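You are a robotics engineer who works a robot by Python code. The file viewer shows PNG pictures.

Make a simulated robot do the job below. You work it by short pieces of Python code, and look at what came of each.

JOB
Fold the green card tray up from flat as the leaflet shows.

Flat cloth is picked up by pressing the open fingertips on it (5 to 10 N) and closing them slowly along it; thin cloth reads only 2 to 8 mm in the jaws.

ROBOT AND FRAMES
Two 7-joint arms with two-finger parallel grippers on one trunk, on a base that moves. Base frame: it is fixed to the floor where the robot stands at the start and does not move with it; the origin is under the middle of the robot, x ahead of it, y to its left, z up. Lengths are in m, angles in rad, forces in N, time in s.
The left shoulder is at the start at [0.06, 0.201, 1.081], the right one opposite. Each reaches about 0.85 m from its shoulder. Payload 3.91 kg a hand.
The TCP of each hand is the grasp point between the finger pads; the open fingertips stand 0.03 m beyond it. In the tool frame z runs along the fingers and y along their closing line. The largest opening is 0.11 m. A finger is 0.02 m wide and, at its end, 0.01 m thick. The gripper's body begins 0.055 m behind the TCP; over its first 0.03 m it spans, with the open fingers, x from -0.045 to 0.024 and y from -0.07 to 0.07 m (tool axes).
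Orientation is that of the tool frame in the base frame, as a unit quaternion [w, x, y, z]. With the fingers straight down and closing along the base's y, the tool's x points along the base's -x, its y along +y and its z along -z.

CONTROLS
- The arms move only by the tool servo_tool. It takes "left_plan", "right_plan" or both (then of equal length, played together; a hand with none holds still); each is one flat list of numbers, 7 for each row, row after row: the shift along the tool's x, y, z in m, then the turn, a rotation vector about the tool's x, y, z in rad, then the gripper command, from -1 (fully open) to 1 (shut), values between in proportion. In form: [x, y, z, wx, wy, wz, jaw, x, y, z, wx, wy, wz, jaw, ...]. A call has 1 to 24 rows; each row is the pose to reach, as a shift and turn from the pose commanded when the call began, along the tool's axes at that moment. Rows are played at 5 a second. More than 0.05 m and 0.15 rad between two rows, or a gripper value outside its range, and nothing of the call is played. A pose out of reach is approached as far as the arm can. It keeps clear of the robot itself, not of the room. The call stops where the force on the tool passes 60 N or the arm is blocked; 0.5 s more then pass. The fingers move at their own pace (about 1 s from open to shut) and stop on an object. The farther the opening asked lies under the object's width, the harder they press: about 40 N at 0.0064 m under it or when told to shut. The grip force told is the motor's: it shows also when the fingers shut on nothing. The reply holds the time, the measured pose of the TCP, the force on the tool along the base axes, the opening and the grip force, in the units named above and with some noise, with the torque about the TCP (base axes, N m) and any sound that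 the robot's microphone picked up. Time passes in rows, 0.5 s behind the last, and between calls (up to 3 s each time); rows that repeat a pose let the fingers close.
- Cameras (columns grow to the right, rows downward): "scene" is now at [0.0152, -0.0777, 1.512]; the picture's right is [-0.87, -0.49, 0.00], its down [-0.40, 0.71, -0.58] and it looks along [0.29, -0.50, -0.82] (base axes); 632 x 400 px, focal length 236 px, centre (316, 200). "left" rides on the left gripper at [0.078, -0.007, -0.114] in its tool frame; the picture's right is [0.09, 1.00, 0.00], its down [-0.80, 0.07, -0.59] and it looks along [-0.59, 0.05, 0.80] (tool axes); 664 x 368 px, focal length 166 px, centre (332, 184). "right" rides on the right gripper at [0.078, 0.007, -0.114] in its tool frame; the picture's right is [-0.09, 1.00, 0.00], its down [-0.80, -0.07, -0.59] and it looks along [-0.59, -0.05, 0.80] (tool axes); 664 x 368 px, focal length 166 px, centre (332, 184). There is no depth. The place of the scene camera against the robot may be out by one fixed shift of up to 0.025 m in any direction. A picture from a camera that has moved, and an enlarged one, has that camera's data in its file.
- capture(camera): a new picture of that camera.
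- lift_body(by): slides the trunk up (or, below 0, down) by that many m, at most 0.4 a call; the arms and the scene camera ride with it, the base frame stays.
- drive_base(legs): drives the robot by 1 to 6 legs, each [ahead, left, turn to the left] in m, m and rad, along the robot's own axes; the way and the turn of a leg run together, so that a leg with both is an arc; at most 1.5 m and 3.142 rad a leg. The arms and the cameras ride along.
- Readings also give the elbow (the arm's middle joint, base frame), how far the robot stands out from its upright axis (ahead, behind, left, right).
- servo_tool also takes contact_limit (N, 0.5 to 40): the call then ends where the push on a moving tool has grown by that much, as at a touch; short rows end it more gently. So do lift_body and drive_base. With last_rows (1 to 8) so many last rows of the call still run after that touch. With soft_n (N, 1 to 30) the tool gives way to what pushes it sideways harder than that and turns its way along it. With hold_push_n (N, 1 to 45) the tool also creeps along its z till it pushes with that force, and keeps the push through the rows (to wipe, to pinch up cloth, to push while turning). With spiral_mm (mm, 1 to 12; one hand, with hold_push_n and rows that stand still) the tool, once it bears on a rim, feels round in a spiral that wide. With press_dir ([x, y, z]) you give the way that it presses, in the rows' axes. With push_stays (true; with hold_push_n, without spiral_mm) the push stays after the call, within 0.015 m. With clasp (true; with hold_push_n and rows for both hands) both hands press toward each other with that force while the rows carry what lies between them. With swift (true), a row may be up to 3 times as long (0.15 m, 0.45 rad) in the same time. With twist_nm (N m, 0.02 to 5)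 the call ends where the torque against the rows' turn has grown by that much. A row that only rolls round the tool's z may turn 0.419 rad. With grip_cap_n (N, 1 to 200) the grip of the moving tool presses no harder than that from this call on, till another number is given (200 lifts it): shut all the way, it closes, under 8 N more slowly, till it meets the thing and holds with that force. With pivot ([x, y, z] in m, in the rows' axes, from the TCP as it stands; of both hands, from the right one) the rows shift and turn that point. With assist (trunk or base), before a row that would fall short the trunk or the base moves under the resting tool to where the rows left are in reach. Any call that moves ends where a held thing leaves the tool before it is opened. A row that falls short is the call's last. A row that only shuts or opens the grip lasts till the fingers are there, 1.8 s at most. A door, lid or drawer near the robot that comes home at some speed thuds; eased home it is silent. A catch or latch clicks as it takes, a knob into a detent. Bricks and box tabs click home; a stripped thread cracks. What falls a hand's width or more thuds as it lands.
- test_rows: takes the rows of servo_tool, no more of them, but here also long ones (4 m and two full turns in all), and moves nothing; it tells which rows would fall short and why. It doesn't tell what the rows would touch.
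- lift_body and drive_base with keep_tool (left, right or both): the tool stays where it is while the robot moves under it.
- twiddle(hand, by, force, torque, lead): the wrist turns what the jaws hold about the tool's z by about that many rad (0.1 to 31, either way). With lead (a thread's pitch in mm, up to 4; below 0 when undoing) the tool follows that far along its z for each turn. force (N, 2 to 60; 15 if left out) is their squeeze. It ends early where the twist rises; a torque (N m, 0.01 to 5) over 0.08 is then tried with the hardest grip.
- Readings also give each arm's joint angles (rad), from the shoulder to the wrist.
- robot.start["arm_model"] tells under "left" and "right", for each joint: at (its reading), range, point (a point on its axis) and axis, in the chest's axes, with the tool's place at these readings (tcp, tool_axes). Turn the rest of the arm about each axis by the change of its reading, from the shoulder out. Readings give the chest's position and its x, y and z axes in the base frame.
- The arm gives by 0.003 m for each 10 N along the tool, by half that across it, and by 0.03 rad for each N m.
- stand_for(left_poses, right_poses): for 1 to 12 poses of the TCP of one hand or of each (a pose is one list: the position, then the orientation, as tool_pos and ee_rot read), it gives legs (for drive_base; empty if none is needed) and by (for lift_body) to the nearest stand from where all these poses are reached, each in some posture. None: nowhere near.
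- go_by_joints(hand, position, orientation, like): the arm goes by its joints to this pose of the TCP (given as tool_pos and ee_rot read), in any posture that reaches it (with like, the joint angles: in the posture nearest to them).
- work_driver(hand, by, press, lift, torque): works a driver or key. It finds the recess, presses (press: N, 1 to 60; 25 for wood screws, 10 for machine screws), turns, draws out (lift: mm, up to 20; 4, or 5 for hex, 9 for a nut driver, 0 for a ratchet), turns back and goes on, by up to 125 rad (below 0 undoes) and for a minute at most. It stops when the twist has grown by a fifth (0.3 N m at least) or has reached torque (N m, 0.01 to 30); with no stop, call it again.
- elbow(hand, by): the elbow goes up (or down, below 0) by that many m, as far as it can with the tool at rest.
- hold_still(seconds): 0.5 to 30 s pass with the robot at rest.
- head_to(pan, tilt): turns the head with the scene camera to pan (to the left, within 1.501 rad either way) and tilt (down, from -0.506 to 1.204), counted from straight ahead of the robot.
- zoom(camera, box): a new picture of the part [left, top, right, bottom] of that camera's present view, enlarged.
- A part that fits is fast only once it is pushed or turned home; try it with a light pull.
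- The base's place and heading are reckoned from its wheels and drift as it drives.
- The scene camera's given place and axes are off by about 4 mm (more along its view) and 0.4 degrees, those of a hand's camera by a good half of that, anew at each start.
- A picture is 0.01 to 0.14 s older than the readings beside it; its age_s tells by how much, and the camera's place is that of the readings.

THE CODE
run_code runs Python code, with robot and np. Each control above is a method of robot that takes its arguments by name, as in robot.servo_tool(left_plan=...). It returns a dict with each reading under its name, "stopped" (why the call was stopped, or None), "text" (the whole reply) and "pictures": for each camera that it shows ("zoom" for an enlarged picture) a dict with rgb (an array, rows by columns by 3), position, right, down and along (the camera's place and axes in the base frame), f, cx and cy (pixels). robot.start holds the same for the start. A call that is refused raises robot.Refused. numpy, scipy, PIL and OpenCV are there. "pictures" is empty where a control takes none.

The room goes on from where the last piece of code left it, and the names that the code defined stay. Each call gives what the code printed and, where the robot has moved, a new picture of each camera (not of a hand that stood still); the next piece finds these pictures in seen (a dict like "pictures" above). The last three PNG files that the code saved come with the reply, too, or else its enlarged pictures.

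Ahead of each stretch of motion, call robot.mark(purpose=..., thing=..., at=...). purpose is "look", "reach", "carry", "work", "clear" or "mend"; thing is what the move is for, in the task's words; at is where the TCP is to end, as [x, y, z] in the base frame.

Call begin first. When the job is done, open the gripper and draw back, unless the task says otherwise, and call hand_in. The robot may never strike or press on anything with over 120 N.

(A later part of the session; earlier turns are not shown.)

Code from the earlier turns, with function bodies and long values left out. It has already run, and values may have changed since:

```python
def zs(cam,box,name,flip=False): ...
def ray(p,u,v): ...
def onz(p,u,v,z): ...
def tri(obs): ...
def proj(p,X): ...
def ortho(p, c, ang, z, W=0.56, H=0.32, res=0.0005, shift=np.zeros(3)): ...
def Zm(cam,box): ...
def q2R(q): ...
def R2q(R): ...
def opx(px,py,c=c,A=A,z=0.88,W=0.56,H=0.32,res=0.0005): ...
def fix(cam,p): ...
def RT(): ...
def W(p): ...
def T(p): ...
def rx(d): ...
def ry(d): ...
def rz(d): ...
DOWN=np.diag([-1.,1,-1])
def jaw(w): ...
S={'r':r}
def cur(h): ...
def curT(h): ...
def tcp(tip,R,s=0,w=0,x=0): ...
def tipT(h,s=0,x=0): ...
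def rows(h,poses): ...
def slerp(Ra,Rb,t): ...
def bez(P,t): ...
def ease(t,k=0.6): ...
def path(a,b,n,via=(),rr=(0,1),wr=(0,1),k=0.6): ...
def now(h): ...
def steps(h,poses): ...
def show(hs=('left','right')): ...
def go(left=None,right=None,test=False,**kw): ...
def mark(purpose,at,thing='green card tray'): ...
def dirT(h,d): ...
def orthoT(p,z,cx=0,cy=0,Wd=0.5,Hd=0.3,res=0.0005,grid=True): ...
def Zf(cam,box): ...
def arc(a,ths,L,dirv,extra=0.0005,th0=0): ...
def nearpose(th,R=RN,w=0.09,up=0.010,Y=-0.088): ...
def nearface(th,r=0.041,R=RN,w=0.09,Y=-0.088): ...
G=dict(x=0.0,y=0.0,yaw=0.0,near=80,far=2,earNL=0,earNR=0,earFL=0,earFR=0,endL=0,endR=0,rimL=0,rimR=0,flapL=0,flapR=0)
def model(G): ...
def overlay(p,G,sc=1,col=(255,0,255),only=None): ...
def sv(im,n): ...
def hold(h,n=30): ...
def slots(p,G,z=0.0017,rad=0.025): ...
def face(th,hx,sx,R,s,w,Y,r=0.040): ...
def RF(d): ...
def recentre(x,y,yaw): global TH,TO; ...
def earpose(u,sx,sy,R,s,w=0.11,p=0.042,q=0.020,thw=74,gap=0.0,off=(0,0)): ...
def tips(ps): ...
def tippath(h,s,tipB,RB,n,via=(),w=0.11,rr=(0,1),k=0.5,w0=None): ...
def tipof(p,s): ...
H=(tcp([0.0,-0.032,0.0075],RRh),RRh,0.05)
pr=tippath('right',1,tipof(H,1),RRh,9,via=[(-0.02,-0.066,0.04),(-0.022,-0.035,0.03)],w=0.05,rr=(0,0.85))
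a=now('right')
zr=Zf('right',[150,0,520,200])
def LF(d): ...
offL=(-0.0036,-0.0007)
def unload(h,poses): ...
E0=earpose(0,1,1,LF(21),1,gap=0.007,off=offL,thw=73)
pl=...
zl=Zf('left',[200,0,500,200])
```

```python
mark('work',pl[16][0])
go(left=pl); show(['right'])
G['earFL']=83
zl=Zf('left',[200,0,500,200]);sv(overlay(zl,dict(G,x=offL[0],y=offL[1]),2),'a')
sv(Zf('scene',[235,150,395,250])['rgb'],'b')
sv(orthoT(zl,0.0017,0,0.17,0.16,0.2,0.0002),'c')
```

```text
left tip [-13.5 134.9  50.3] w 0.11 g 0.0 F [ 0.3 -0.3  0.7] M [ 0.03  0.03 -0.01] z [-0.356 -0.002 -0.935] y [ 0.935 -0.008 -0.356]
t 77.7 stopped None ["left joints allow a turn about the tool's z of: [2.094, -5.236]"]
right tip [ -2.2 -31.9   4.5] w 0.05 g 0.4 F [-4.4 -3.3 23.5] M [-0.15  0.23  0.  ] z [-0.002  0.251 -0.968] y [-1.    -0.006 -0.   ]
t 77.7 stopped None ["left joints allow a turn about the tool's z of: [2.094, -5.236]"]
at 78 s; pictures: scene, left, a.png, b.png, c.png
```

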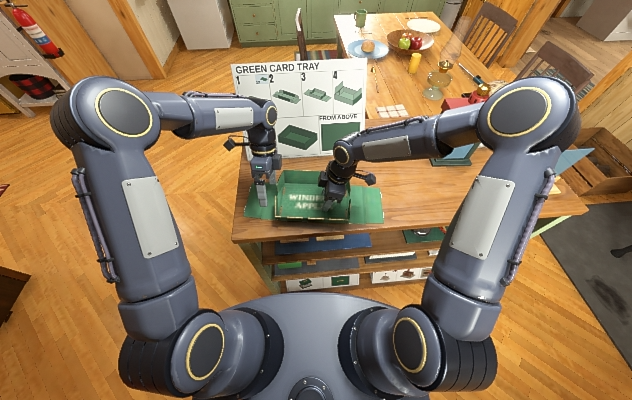

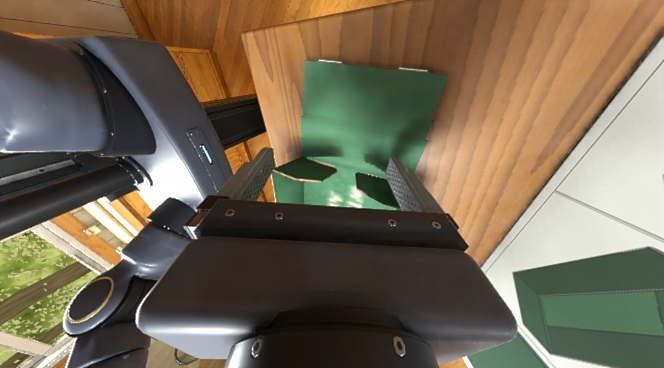

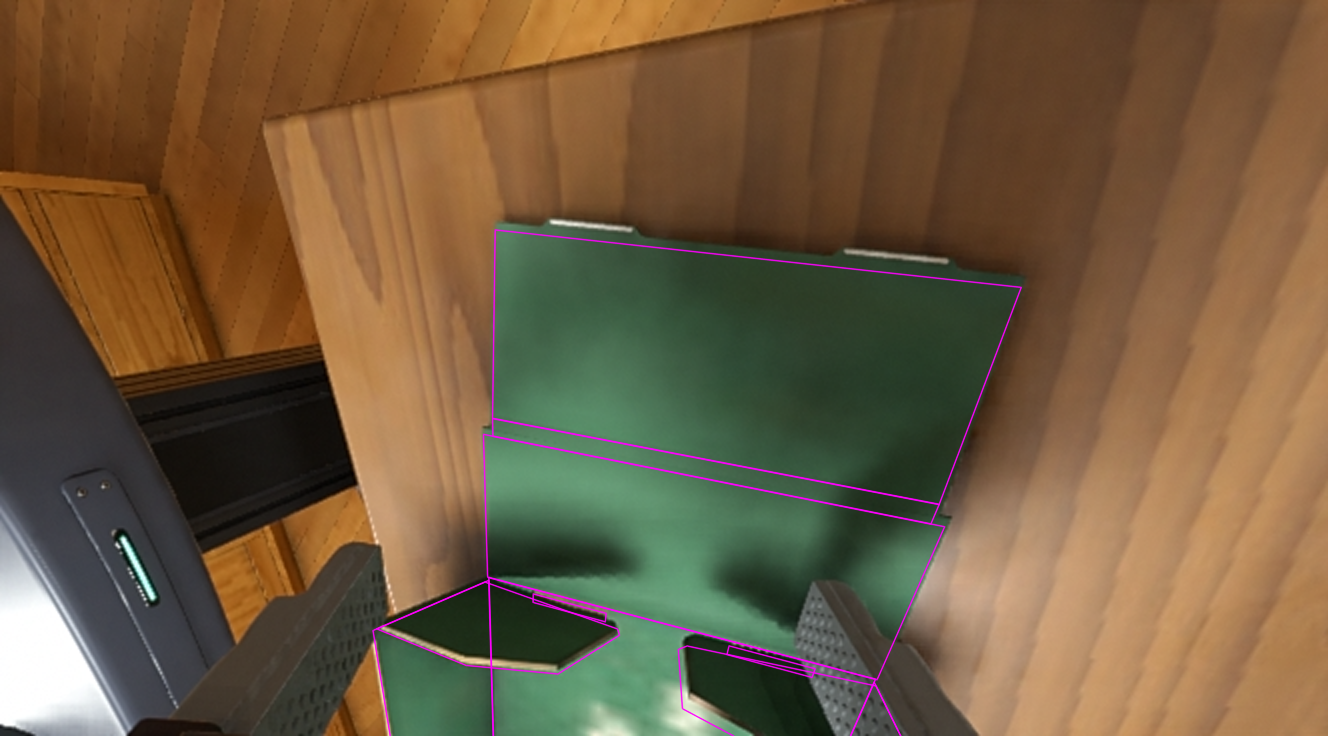

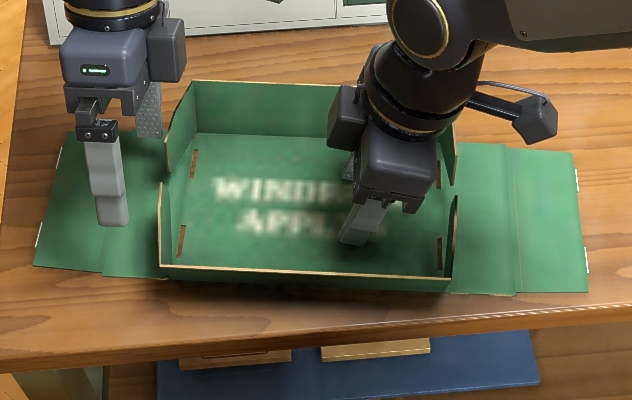

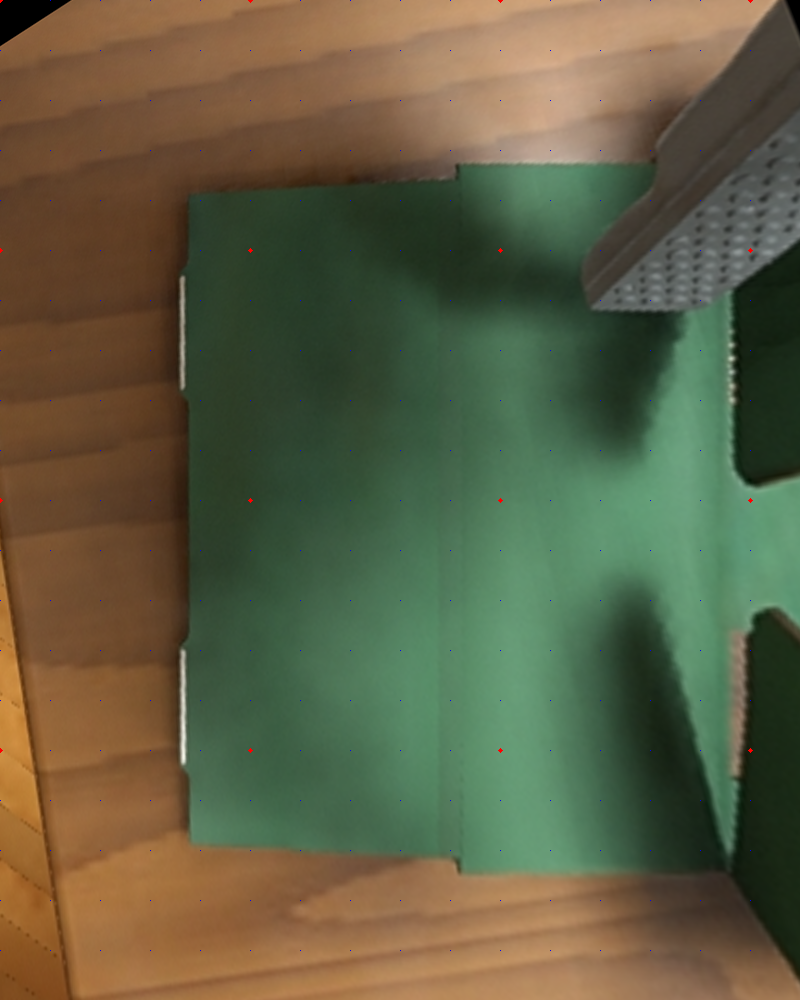

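```python
def RE(d,sy): return rx(-sy*d)@DOWN      # hand leaning outward by d at end sy
wE=0.07
tipB=np.array([-0.0036,0.2150,0.0005])
B0=(tcp(tipB+np.array([0,0.002,0.009]),RE(2.6,1),1,wE),RE(2.6,1),wE)
B1=(tcp(tipB,RE(2.6,1),1,wE),RE(2.6,1),wE)
a=now('left')
pl=path(a,B0,13,via=[a[0]+np.array([0,0.055,0.005]),B0[0]+np.array([0,0.003,0.04])],rr=(0,0.95),wr=(0,0.6),k=0.4)+[((B0[0]+2*B1[0])/3,B1[1],wE),B1]
tips(pl); go(left=pl,test=True)
```

```text
[0.036 0.148 0.033] [-0.062  0.137  0.069]
[0.034 0.162 0.035] [-0.059  0.14   0.067]
[0.031 0.175 0.038] [-0.054  0.143  0.066]
[0.027 0.186 0.039] [-0.049  0.146  0.063]
[0.023 0.196 0.04 ] [-0.043  0.148  0.06 ]
[0.019 0.203 0.04 ] [-0.037  0.15   0.057]
[0.014 0.208 0.039] [-0.03   0.151  0.052]
[0.01  0.211 0.036] [-0.024  0.151  0.047]
[0.007 0.214 0.032] [-0.019  0.15   0.041]
[0.004 0.216 0.027] [-0.014  0.149  0.034]
[0.001 0.217 0.021] [-0.01   0.148  0.026]
[-0.003  0.217  0.015] [-0.005  0.147  0.019]
[-0.004  0.217  0.01 ] [-0.004  0.147  0.013]
[-0.004  0.216  0.004] [-0.004  0.146  0.007]
[-0.004  0.215  0.001] [-0.004  0.145  0.004]
[(np.float64(0.0089), np.float64(0.143))]
every row is in reach
at 78 s; pictures: scene
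```

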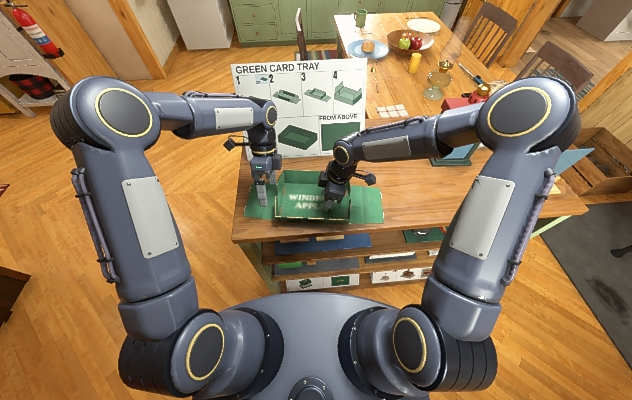

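```python
mark('reach',B1[0])
go(left=pl)
print(tipT('left',1),tipT('left',-1))
sv(Zm('left',[330,125,410,195])['rgb'],'a')
```

```text
left tip [ -4.  179.9   2.2] w 0.07 g 0.2 F [0.  0.1 0.4] M [-0.05  0.03  0.04] z [-0.003 -0.047 -0.999] y [ 0.     0.999 -0.047]
t 81.0 stopped None ["left joints allow a turn about the tool's z of: [3.665, -3.84]"]
[-0.00393826  0.2149099   0.0005977 ] [-0.00397325  0.14498634  0.00386807]
at 81 s; pictures: scene, left, a.png
```

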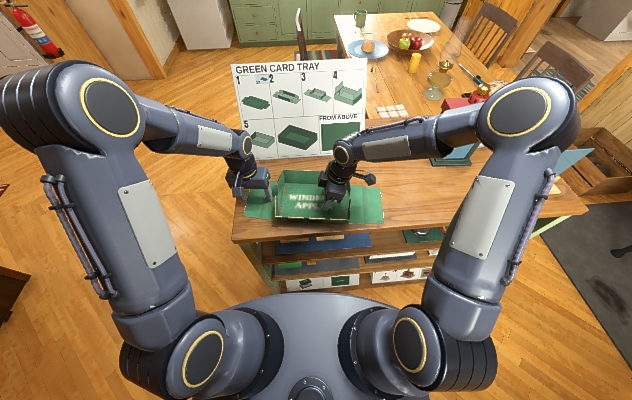

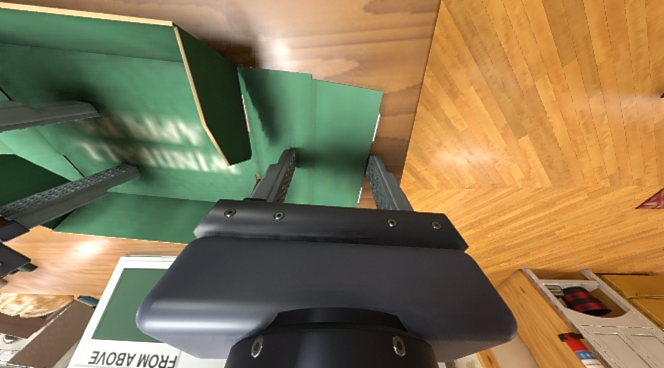

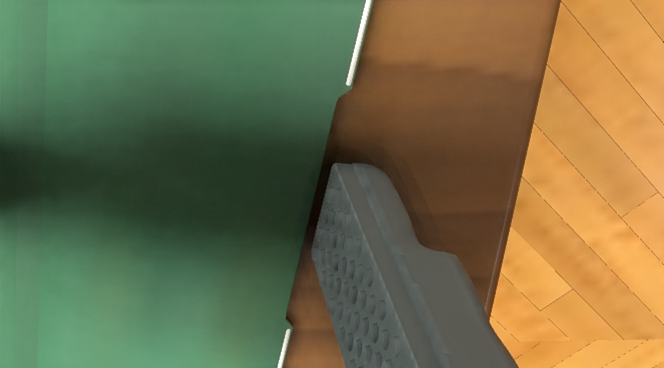

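```python
b=(tcp([-0.0039,0.2135,0.0001],RE(2.8,1),1,wE),RE(2.8,1),wE)
mark('work',b[0]+np.array([0,0,0.015]))
go(left=[b]*4,hold_push_n=5.5,press_dir=dirT('left',[0,-1,0]))
print(tipT('left',1),tipT('left',-1))
f0=Zm('left',[230,60,430,200])
a=now('left')
go(left=arc(a,[1,2.5,5,8],0.107,[0,-1,0],extra=0.0003),hold_push_n=5.5,press_dir=dirT('left',[0,-1,0]))
print(tipT('left',1),tipT('left',-1)); show(['right'])
f1=Zm('left',[230,60,430,200])
sv(np.vstack([f0['rgb'],f1['rgb']]),'a')
```

```text
left tip [ -3.7 177.3   2.1] w 0.0708 g 2.3 F [0.2 6.3 0.1] M [ 0.21 -0.07 -0.03] z [-0.005 -0.041 -0.999] y [-0.002  0.999 -0.041]
t 82.0 stopped None ["left joints allow a turn about the tool's z of: [3.84, -3.84]"]
[-0.00381729  0.21268567  0.00067635] [-0.00367517  0.14194516  0.0035746 ]
left tip [ -3.2 176.4  17. ] w 0.0709 g 1.9 F [-0.1  4.9  0. ] M [ 0.17 -0.04 -0.01] z [-0.003 -0.04  -0.999] y [-0.001  0.999 -0.04 ]
t 83.2 stopped None ["left joints allow a turn about the tool's z of: [3.665, -3.84]"]
[-0.00328225  0.21185699  0.01559194] [-0.0031826   0.14101499  0.01845731]
right tip [ -2.1 -31.9   4.3] w 0.05 g 0.5 F [-3.8 -3.4 24.9] M [-0.15  0.23 -0.02] z [-0.001  0.249 -0.969] y [-1.    -0.006 -0.001]
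t 83.2 stopped None ["left joints allow a turn about the tool's z of: [3.665, -3.84]"]
at 83 s; pictures: scene, left, a.png
```

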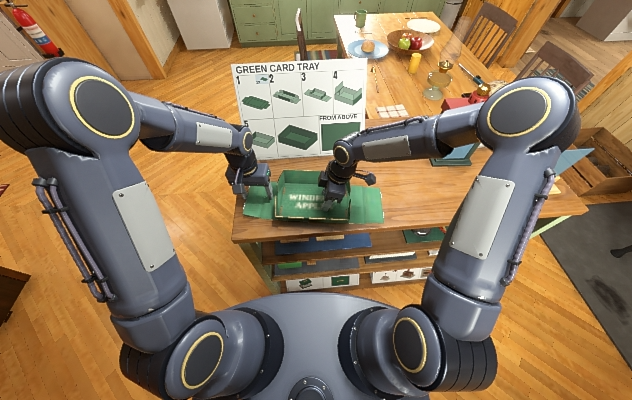

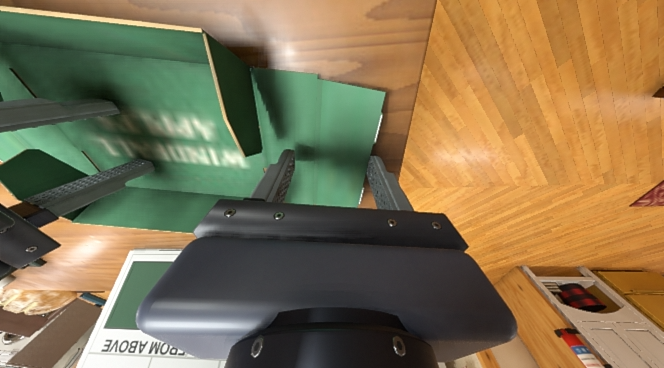

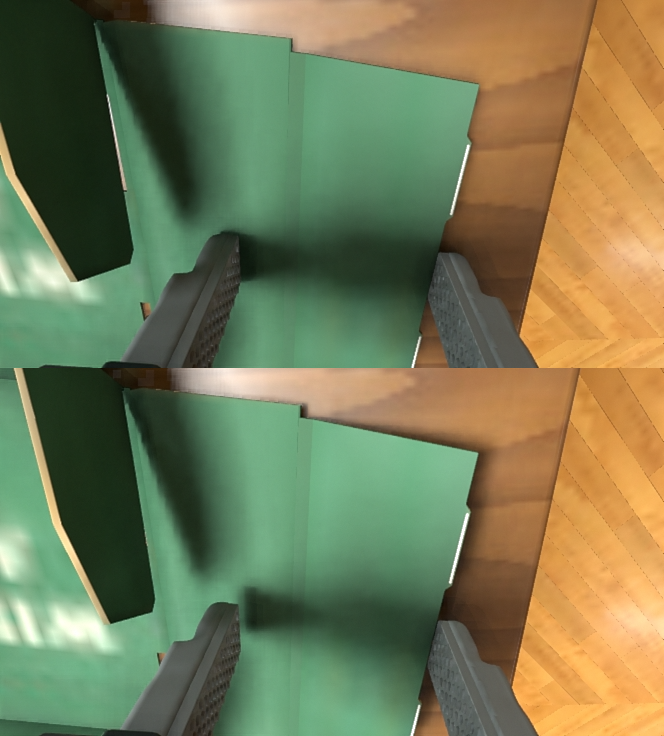

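```python
def endedge(al,t,up,sy,X,y0,w=wE,comp=0.0):
    A_=np.radians(al); R=RE(t,sy)
    e=np.array([X,sy*(y0+(0.1075-comp)*np.cos(A_)+0.00085*np.sin(A_)),0.00085+(0.1075-comp)*np.sin(A_)-0.00085*np.cos(A_)])
    return (tcp(e+up*R[:,2],R,sy,w),R,w)
def endface(al,t,sy,X,y0,r=0.093,w=wE):
    A_=np.radians(al); R=RE(t,sy)
    e=np.array([X,sy*(y0+r*np.cos(A_)+0.00085*np.sin(A_)),0.00085+r*np.sin(A_)-0.00085*np.cos(A_)])
    return (tcp(e,R,sy,w),R,w)
XL=-0.0036;yL=0.1053
pl=[endedge(al,t,up,1,XL,yL,comp=cp) for al,t,up,cp in ((12,8,0,0.0003),(17,15,0,0.0005),(23,21,0.0005,0.0005),(31,23,0.003,0.0005),(41,23,0.007,0),(52,22,0.011,0),(64,20,0.014,0))]+[endface(al,t,1,XL,yL) for al,t in ((76,17),(87,14),(95,12),(99,11))]
mark('work',pl[-1][0])
go(left=pl); show(['right'])
print(tipT('left',1))
zl=Zf('left',[150,0,500,220])
sv(overlay(zl,dict(G,x=offL[0],y=offL[1]+0.001,endL=93,rimL=6,flapL=6,earNL=93,earFL=93),2),'a')
sv(Zf('scene',[235,150,395,250])['rgb'],'b')
```

```text
left tip [ -4.   56.5 101.3] w 0.07 g 0.0 F [ 0.4 -0.   0.4] M [ 0.04  0.   -0.01] z [ 0.002 -0.197 -0.98 ] y [-0.005  0.98  -0.197]
t 85.8 stopped None ["left joints allow a turn about the tool's z of: [4.014, -3.491]"]
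right tip [ -0.7 -31.5   4.2] w 0.05 g 0.2 F [-4.4 -3.  24.8] M [-0.11  0.24  0.04] z [-0.002  0.251 -0.968] y [-1.    -0.006 -0.   ]
t 85.8 stopped None ["left joints allow a turn about the tool's z of: [4.014, -3.491]"]
[-0.00413393  0.09077002  0.09440317]
at 86 s; pictures: scene, left, a.png, b.png
```

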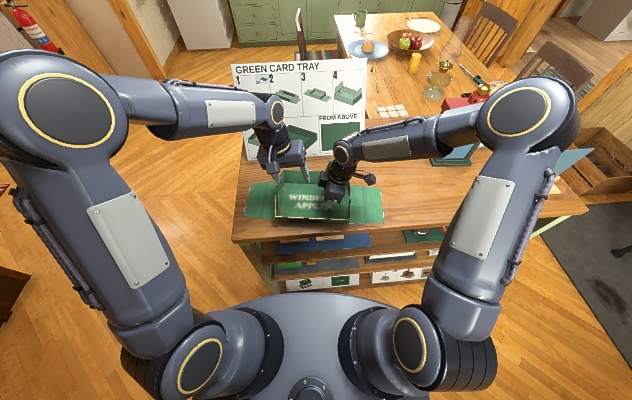

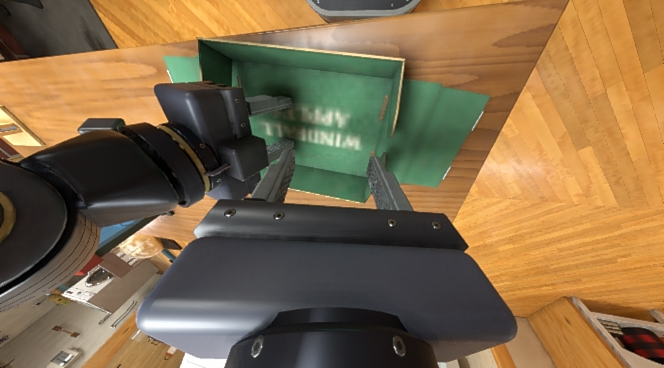

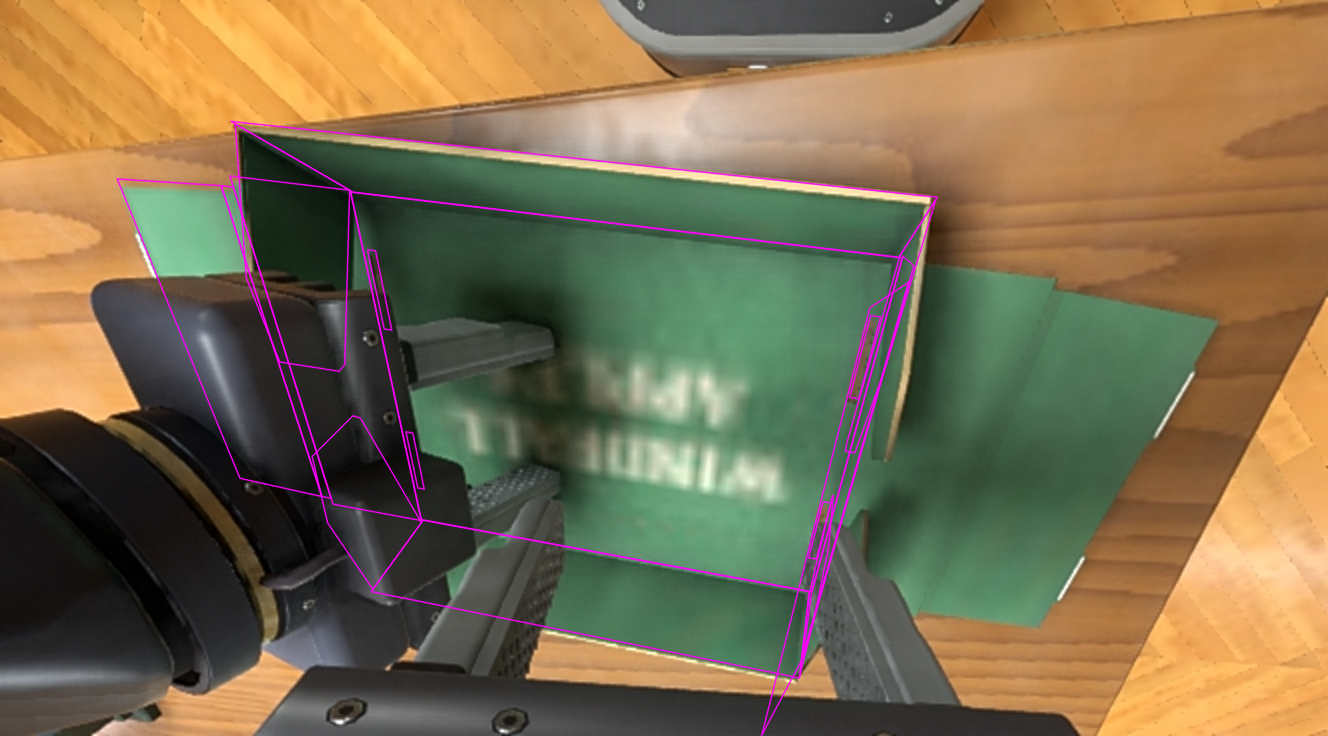

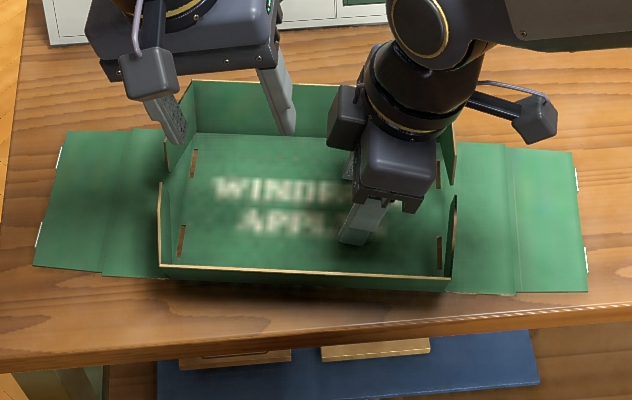

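```python
sv(overlay(zl,dict(G,x=offL[0],y=offL[1]+0.001),2),'a')
tipB=np.array([-0.0036,0.2142,0.0003])
B0=(tcp(tipB+np.array([0,0.0025,0.009]),RE(2.6,1),1,wE),RE(2.6,1),wE)
B1=(tcp(tipB,RE(2.6,1),1,wE),RE(2.6,1),wE)
a=now('left')
pl=path(a,B0,8,via=[B0[0]+np.array([0,0.003,0.10])],k=0.4)+[((B0[0]+2*B1[0])/3,B1[1],wE),B1]
tips(pl)
mark('mend',B1[0])
go(left=pl)
print(tipT('left',1),tipT('left',-1))
sv(np.vstack([f0['rgb'],Zm('left',[230,60,430,200])['rgb']]),'b')
```

```text
[-0.004  0.113  0.096] [-0.004  0.044  0.108]
[-0.004  0.139  0.095] [-0.004  0.07   0.106]
[-0.004  0.164  0.09 ] [-0.004  0.095  0.1  ]
[-0.004  0.186  0.079] [-0.004  0.116  0.088]
[-0.004  0.201  0.064] [-0.004  0.132  0.071]
[-0.004  0.211  0.046] [-0.004  0.141  0.051]
[-0.004  0.216  0.026] [-0.004  0.146  0.031]
[-0.004  0.217  0.009] [-0.004  0.147  0.012]
[-0.004  0.215  0.003] [-0.004  0.145  0.006]
[-0.004  0.214  0.   ] [-0.004  0.144  0.003]
left tip [ -4.4 178.9   2.3] w 0.0703 g 0.5 F [0.1 2.7 6.6] M [0.34 0.04 0.04] z [ 0.    -0.044 -0.999] y [ 0.005  0.999 -0.044]
t 87.9 stopped None ["left joints allow a turn about the tool's z of: [3.84, -3.84]"]
[-0.00423205  0.21397114  0.00079287] [-0.00458208  0.14373914  0.00386443]
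at 88 s; pictures: scene, left, a.png, b.png
```

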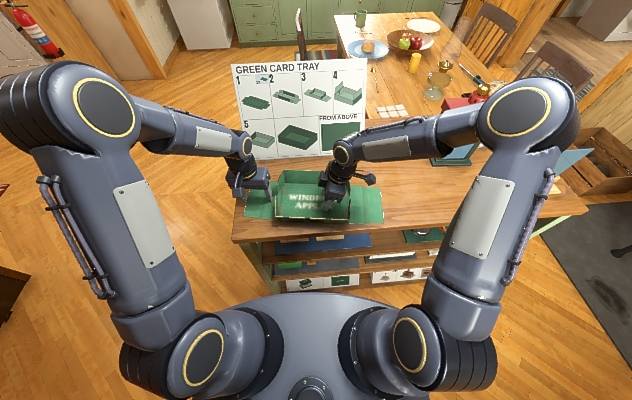

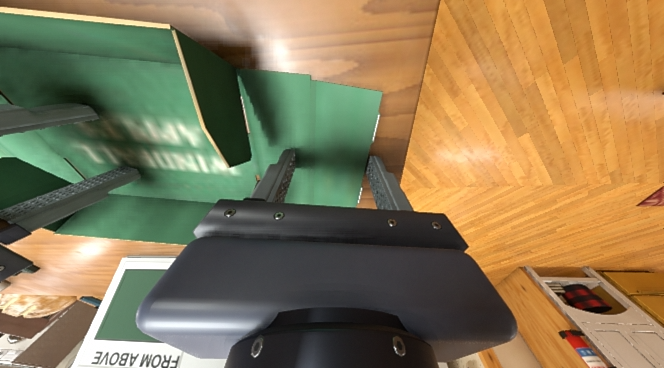

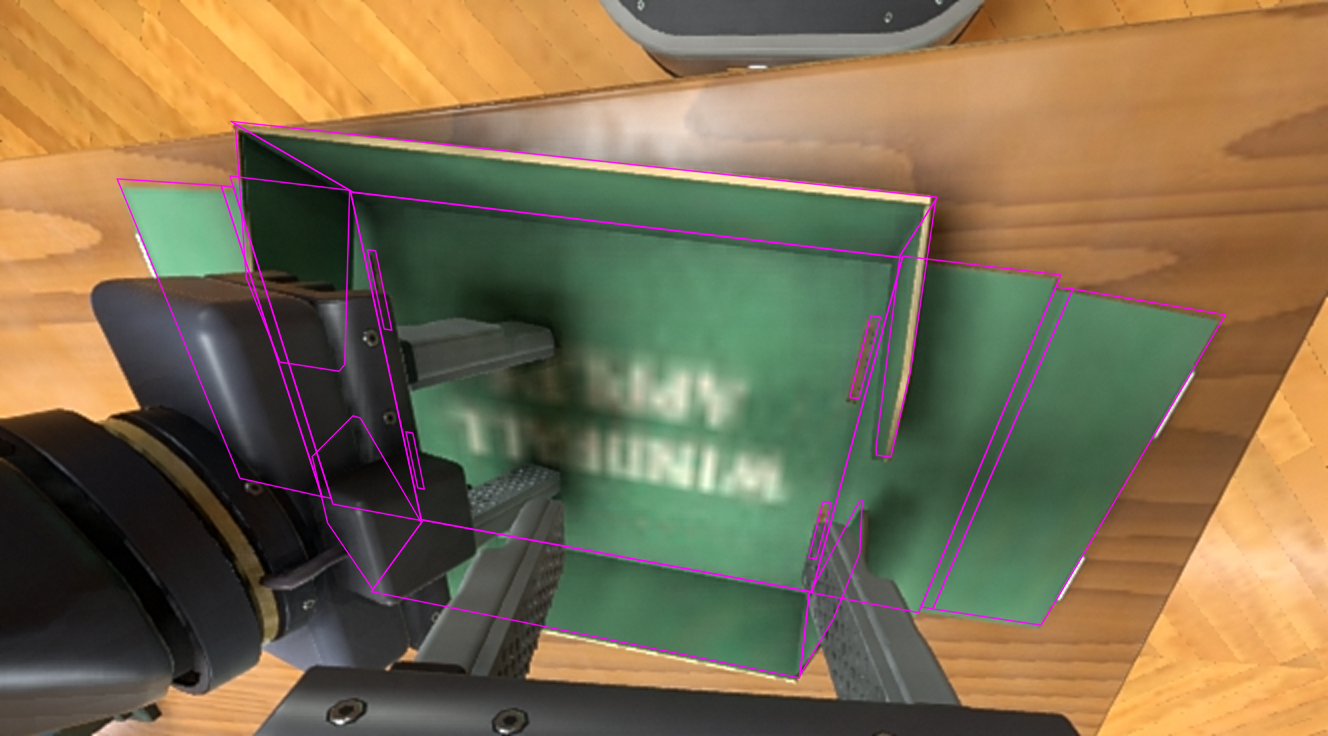

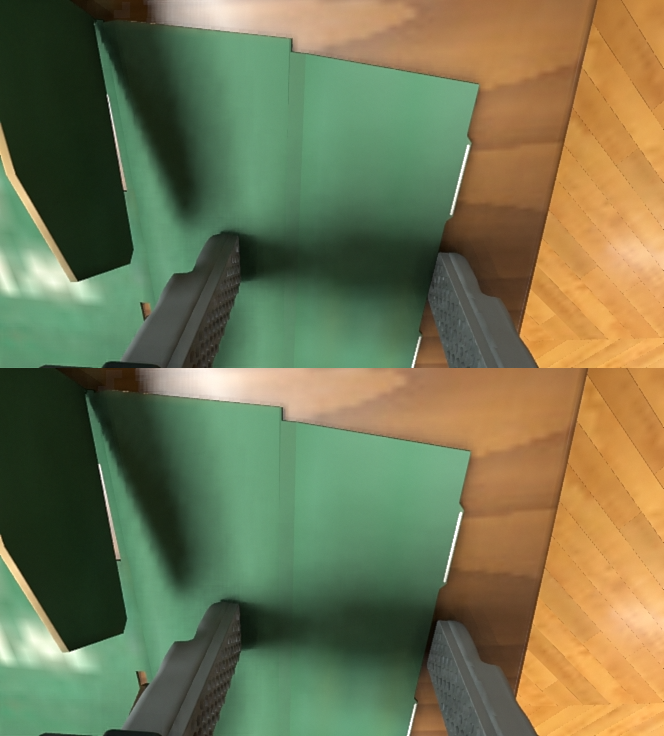

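```python
a=now('left')
b=(a[0]+np.array([0,-0.0003,0.0016]),a[1],wE)
als=[1,2.5,5,8,12,16,21,26,31,36]
pl=[b]*3+[arc(b,[al],0.107,[0,-1,0],extra=min(0.0004+0.00008*al,0.0018))[0] for al in als]
mark('work',pl[-1][0])
go(left=pl,hold_push_n=6.5,press_dir=dirT('left',[0,-1,0]))
print(tipT('left',1)); show(['right'])
zl=Zf('left',[150,0,500,220])
sv(overlay(zl,dict(G,x=offL[0],y=offL[1]+0.001,endL=28,rimL=7,flapL=7),2),'a')
sv(Zm('left',[330,125,410,195])['rgb'],'b')
```

```text
left tip [ -3.4 146.9  64.4] w 0.0702 g 0.0 F [ 0.3 -0.5  0.3] M [ 0.    0.   -0.04] z [ 0.003 -0.047 -0.999] y [ 0.009  0.999 -0.047]
t 90.9 stopped None ["left joints allow a turn about the tool's z of: [3.84, -3.84]"]
[-0.00312092  0.18193074  0.06278625]
right tip [ -0.6 -31.5   4.2] w 0.05 g 0.0 F [-3.7 -2.2 24.9] M [-0.15  0.26 -0.01] z [-0.002  0.251 -0.968] y [-1.    -0.006 -0.   ]
t 90.9 stopped None ["left joints allow a turn about the tool's z of: [3.84, -3.84]"]
at 91 s; pictures: scene, left, a.png, b.png
```

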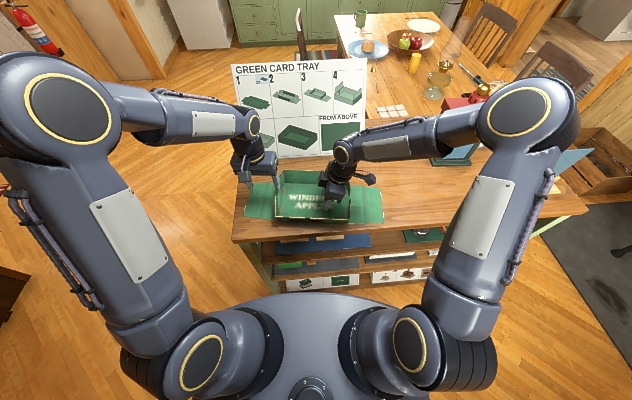

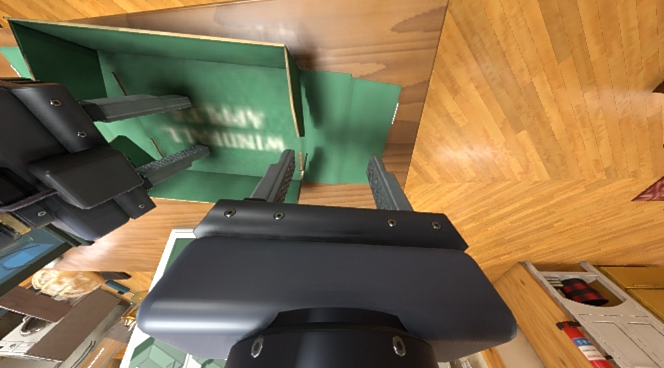

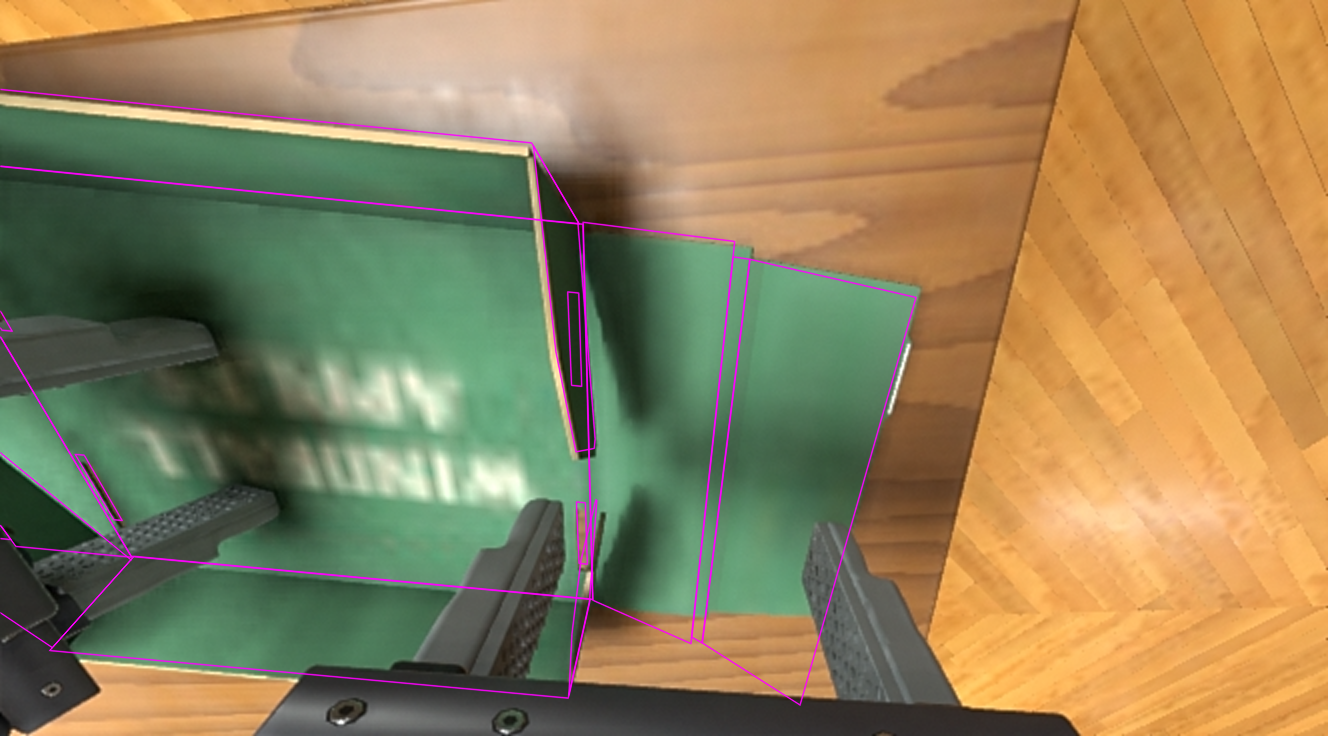

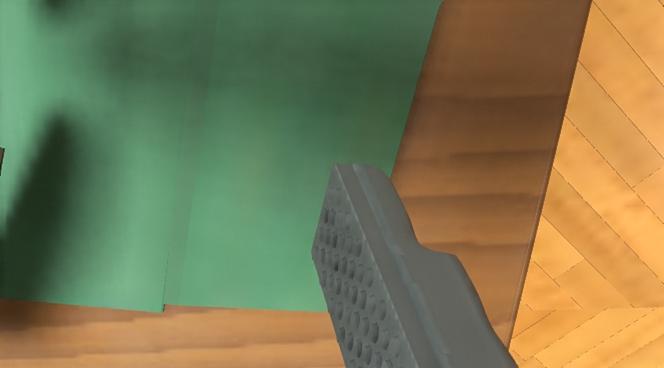

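```python
tipB=np.array([-0.0036,0.2142,0.0009])
B0=(tcp(tipB+np.array([0,0.002,0.008]),RE(2.1,1),1,wE),RE(2.1,1),wE)
B1=(tcp(tipB,RE(2.1,1),1,wE),RE(2.1,1),wE)
a=now('left')
pl=path(a,B0,5,via=[B0[0]+np.array([0,0.002,0.035])],k=0.4)+[((B0[0]+2*B1[0])/3,B1[1],wE),B1]
mark('mend',B1[0])
go(left=pl)
print(tipT('left',1),tipT('left',-1))
sv(np.vstack([f0['rgb'],Zm('left',[230,60,430,200])['rgb']]),'b')
```

```text
left tip [ -5.  178.1   3.1] w 0.0702 g 0.0 F [0.1 0.6 0.1] M [0.03 0.02 0.  ] z [-0.001 -0.04  -0.999] y [-0.002  0.999 -0.04 ]
t 92.6 stopped None ["left joints allow a turn about the tool's z of: [3.84, -3.84]"]
[-0.00504485  0.2132204   0.00172633] [-0.00490948  0.14307619  0.00452126]
at 93 s; pictures: scene, left, b.png
```

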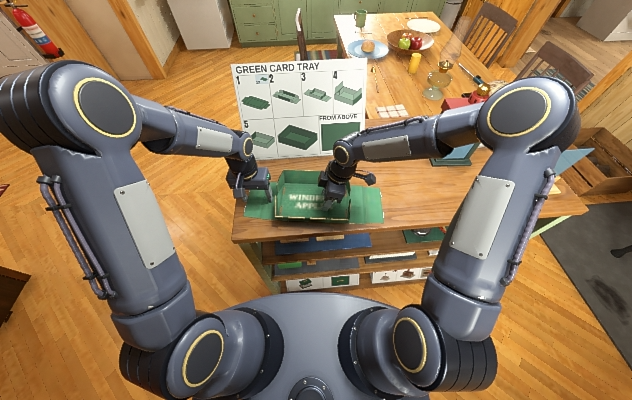

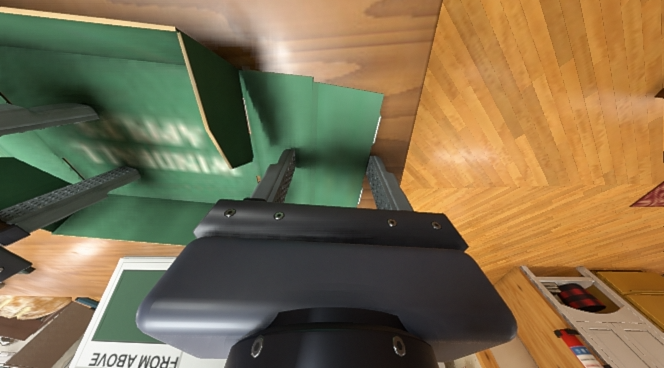

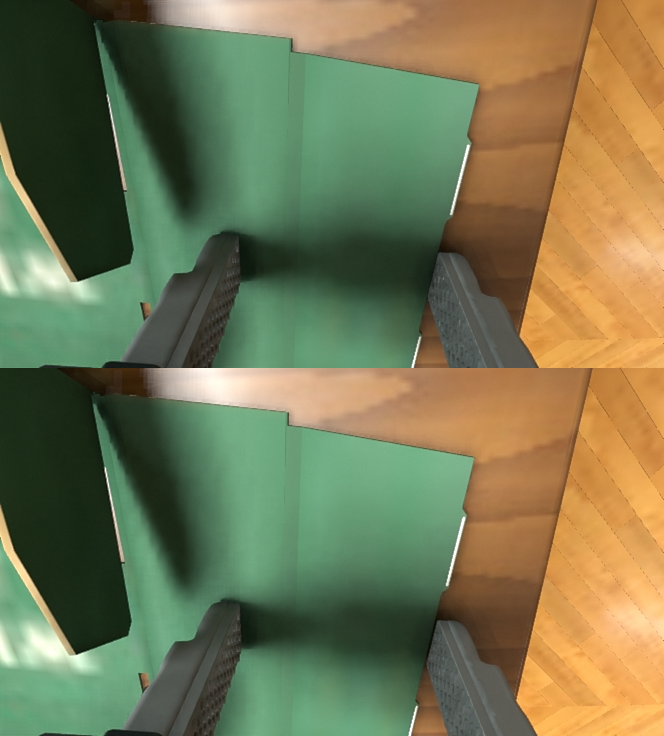

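```python
a=now('left')
b=(a[0]+np.array([0,0.0003,-0.0013]),a[1],wE)
go(left=[b,b])
print(tipT('left',1),tipT('left',-1))
if tipT('left',1)[2]<0.0009 and S['r']['left_contact_force'][2]<3.5:
    a=now('left')
    mark('work',a[0])
    go(left=[(a[0],a[1],0.054)]*4,grip_cap_n=3.5)
    print(tipT('left',1),tipT('left',-1))
sv(np.vstack([f0['rgb'],Zm('left',[230,60,430,200])['rgb']]),'b')
```

```text
left tip [ -5.7 179.5   0.5] w 0.0702 g 0.0 F [-0.2 -1.1  1.6] M [0.08 0.03 0.02] z [ 0.    -0.035 -0.999] y [-0.002  0.999 -0.035]
t 93.1 stopped None ["left joints allow a turn about the tool's z of: [3.84, -3.84]"]
[-0.00577785  0.21453568 -0.00072438] [-0.00564358  0.14437986  0.00176203]
left tip [ -5.1 182.7   1.5] w 0.06 g 3.8 F [0.8 8.5 2.5] M [ 0.27 -0.03 -0.03] z [ 0.002 -0.027 -1.   ] y [-0.008  1.    -0.027]
t 98.9 stopped None ["left joints allow a turn about the tool's z of: [3.84, -3.84]"]
[-0.00531416  0.21269581  0.0007111 ] [-0.00485502  0.15271888  0.00231028]
at 99 s; pictures: scene, left, b.png
```

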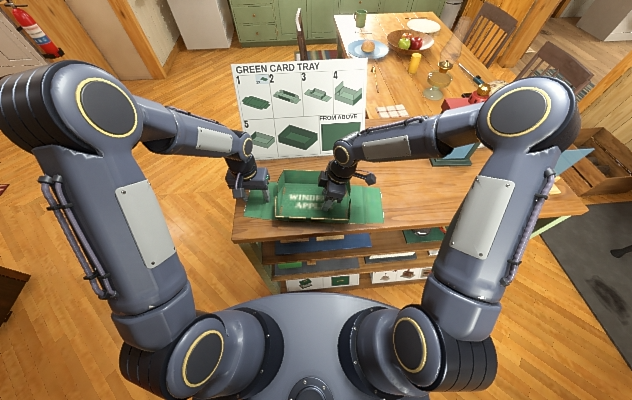

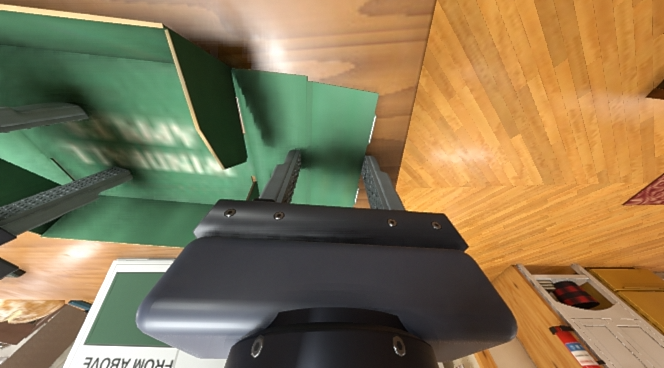

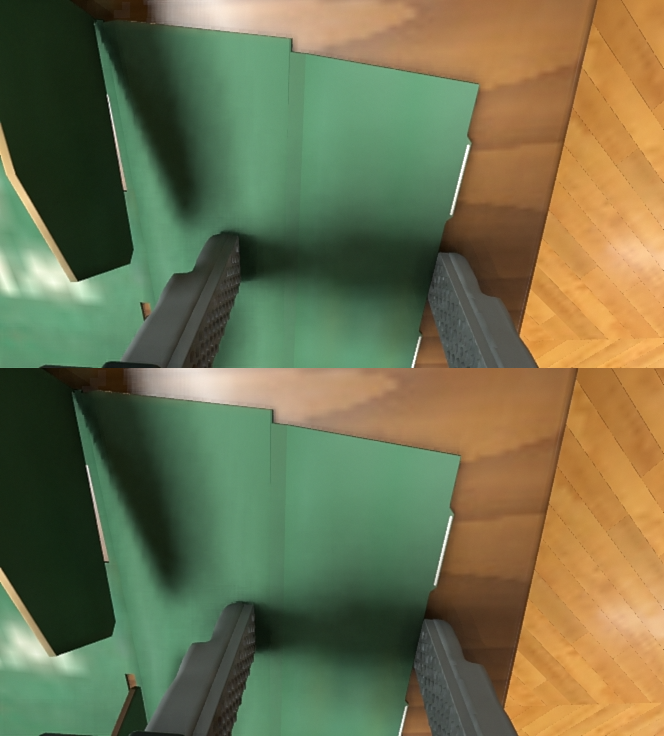

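```python
a=now('left'); a=(a[0],a[1],0.050)
pl=arc(a,[1.5,3.5,6.5,10,14.5,19.5,25],0.107,[0,-1,0],extra=0.0002)
mark('work',pl[-1][0])
go(left=pl)
print(tipT('left',1)); show(['right'])
zl=Zf('left',[150,0,500,220])
sv(overlay(zl,dict(G,x=offL[0],y=offL[1]+0.001,endL=15,rimL=10,flapL=10),2),'a')
sv(Zm('left',[330,125,410,195])['rgb'],'b')
```

```text
left tip [ -5.4 169.8  45.8] w 0.0506 g 0.1 F [-0.6 -0.   0.3] M [ 0.    0.   -0.02] z [-0.    -0.034 -0.999] y [-0.006  0.999 -0.034]
t 101.2 stopped None ["left joints allow a turn about the tool's z of: [3.665, -3.84]"]
[-0.0055883   0.19511448  0.04496883]
right tip [ -0.4 -31.6   4.2] w 0.05 g 0.3 F [-3.9 -3.4 24.5] M [-0.15  0.24  0.09] z [ 0.001  0.25  -0.968] y [-1.    -0.003 -0.001]
t 101.2 stopped None ["left joints allow a turn about the tool's z of: [3.665, -3.84]"]
at 101 s; pictures: scene, left, a.png, b.png
```

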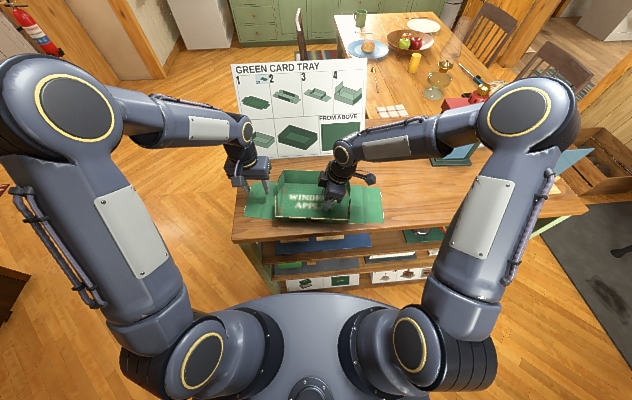

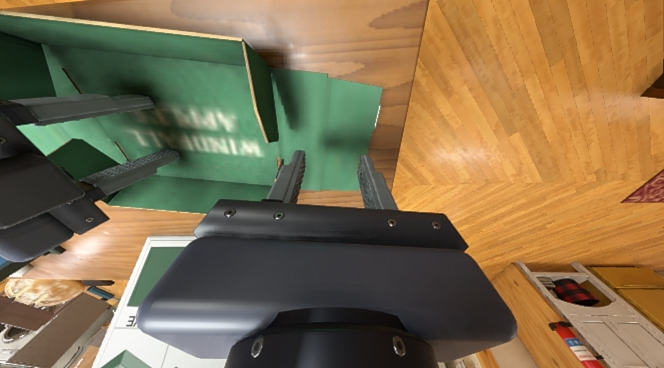

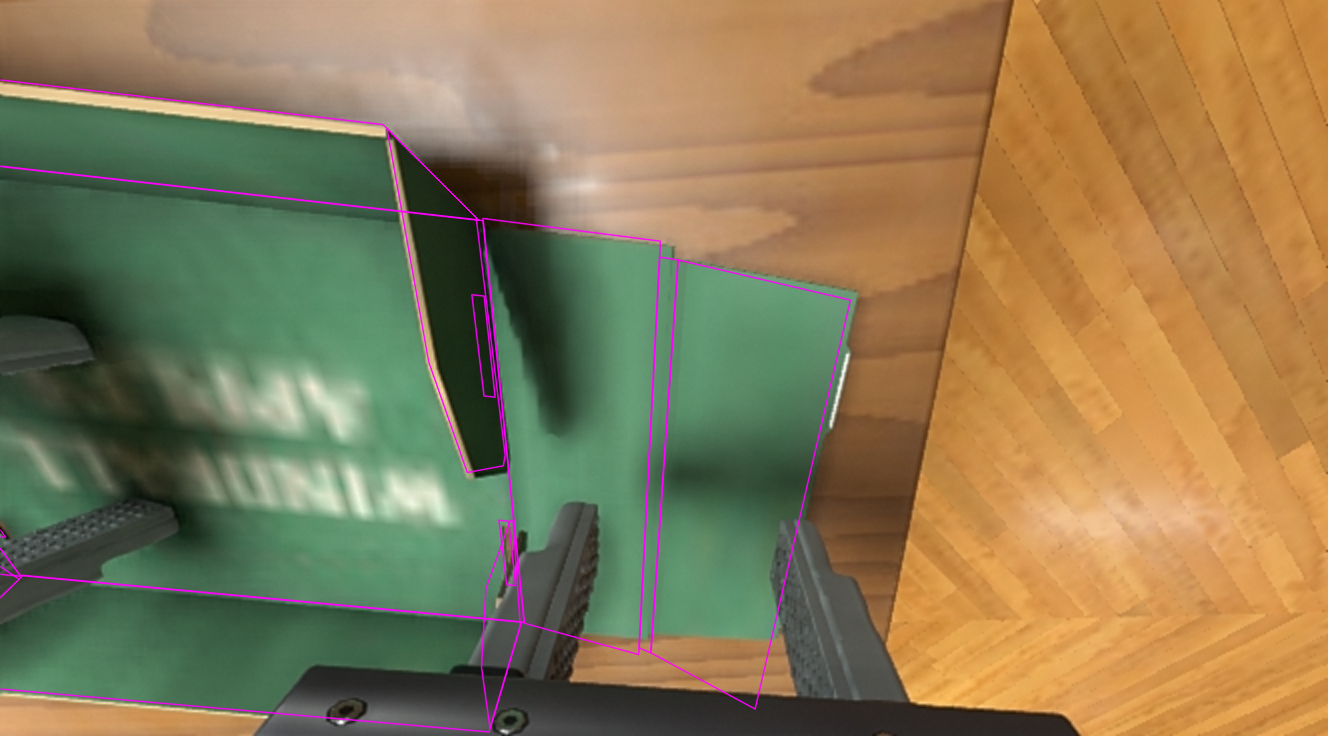

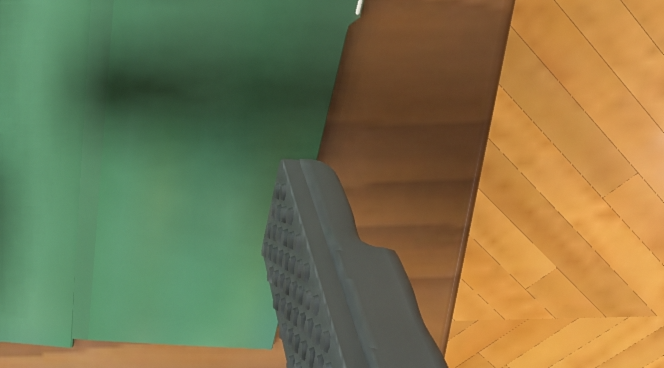

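```python
zl=Zf('left',[150,0,500,220])
sv(orthoT(zl,0.0,-0.02,0.19,0.2,0.24,0.0003),'a')
zs_=Zf('scene',[225,140,405,254])
sv(orthoT(zs_,0.0,0,0.02,0.6,0.34,0.0005),'b')
sv(overlay(zl,dict(G,x=offL[0],y=offL[1]+0.001),2),'c')
```

```text
at 101 s; pictures: a.png, b.png, c.png
```

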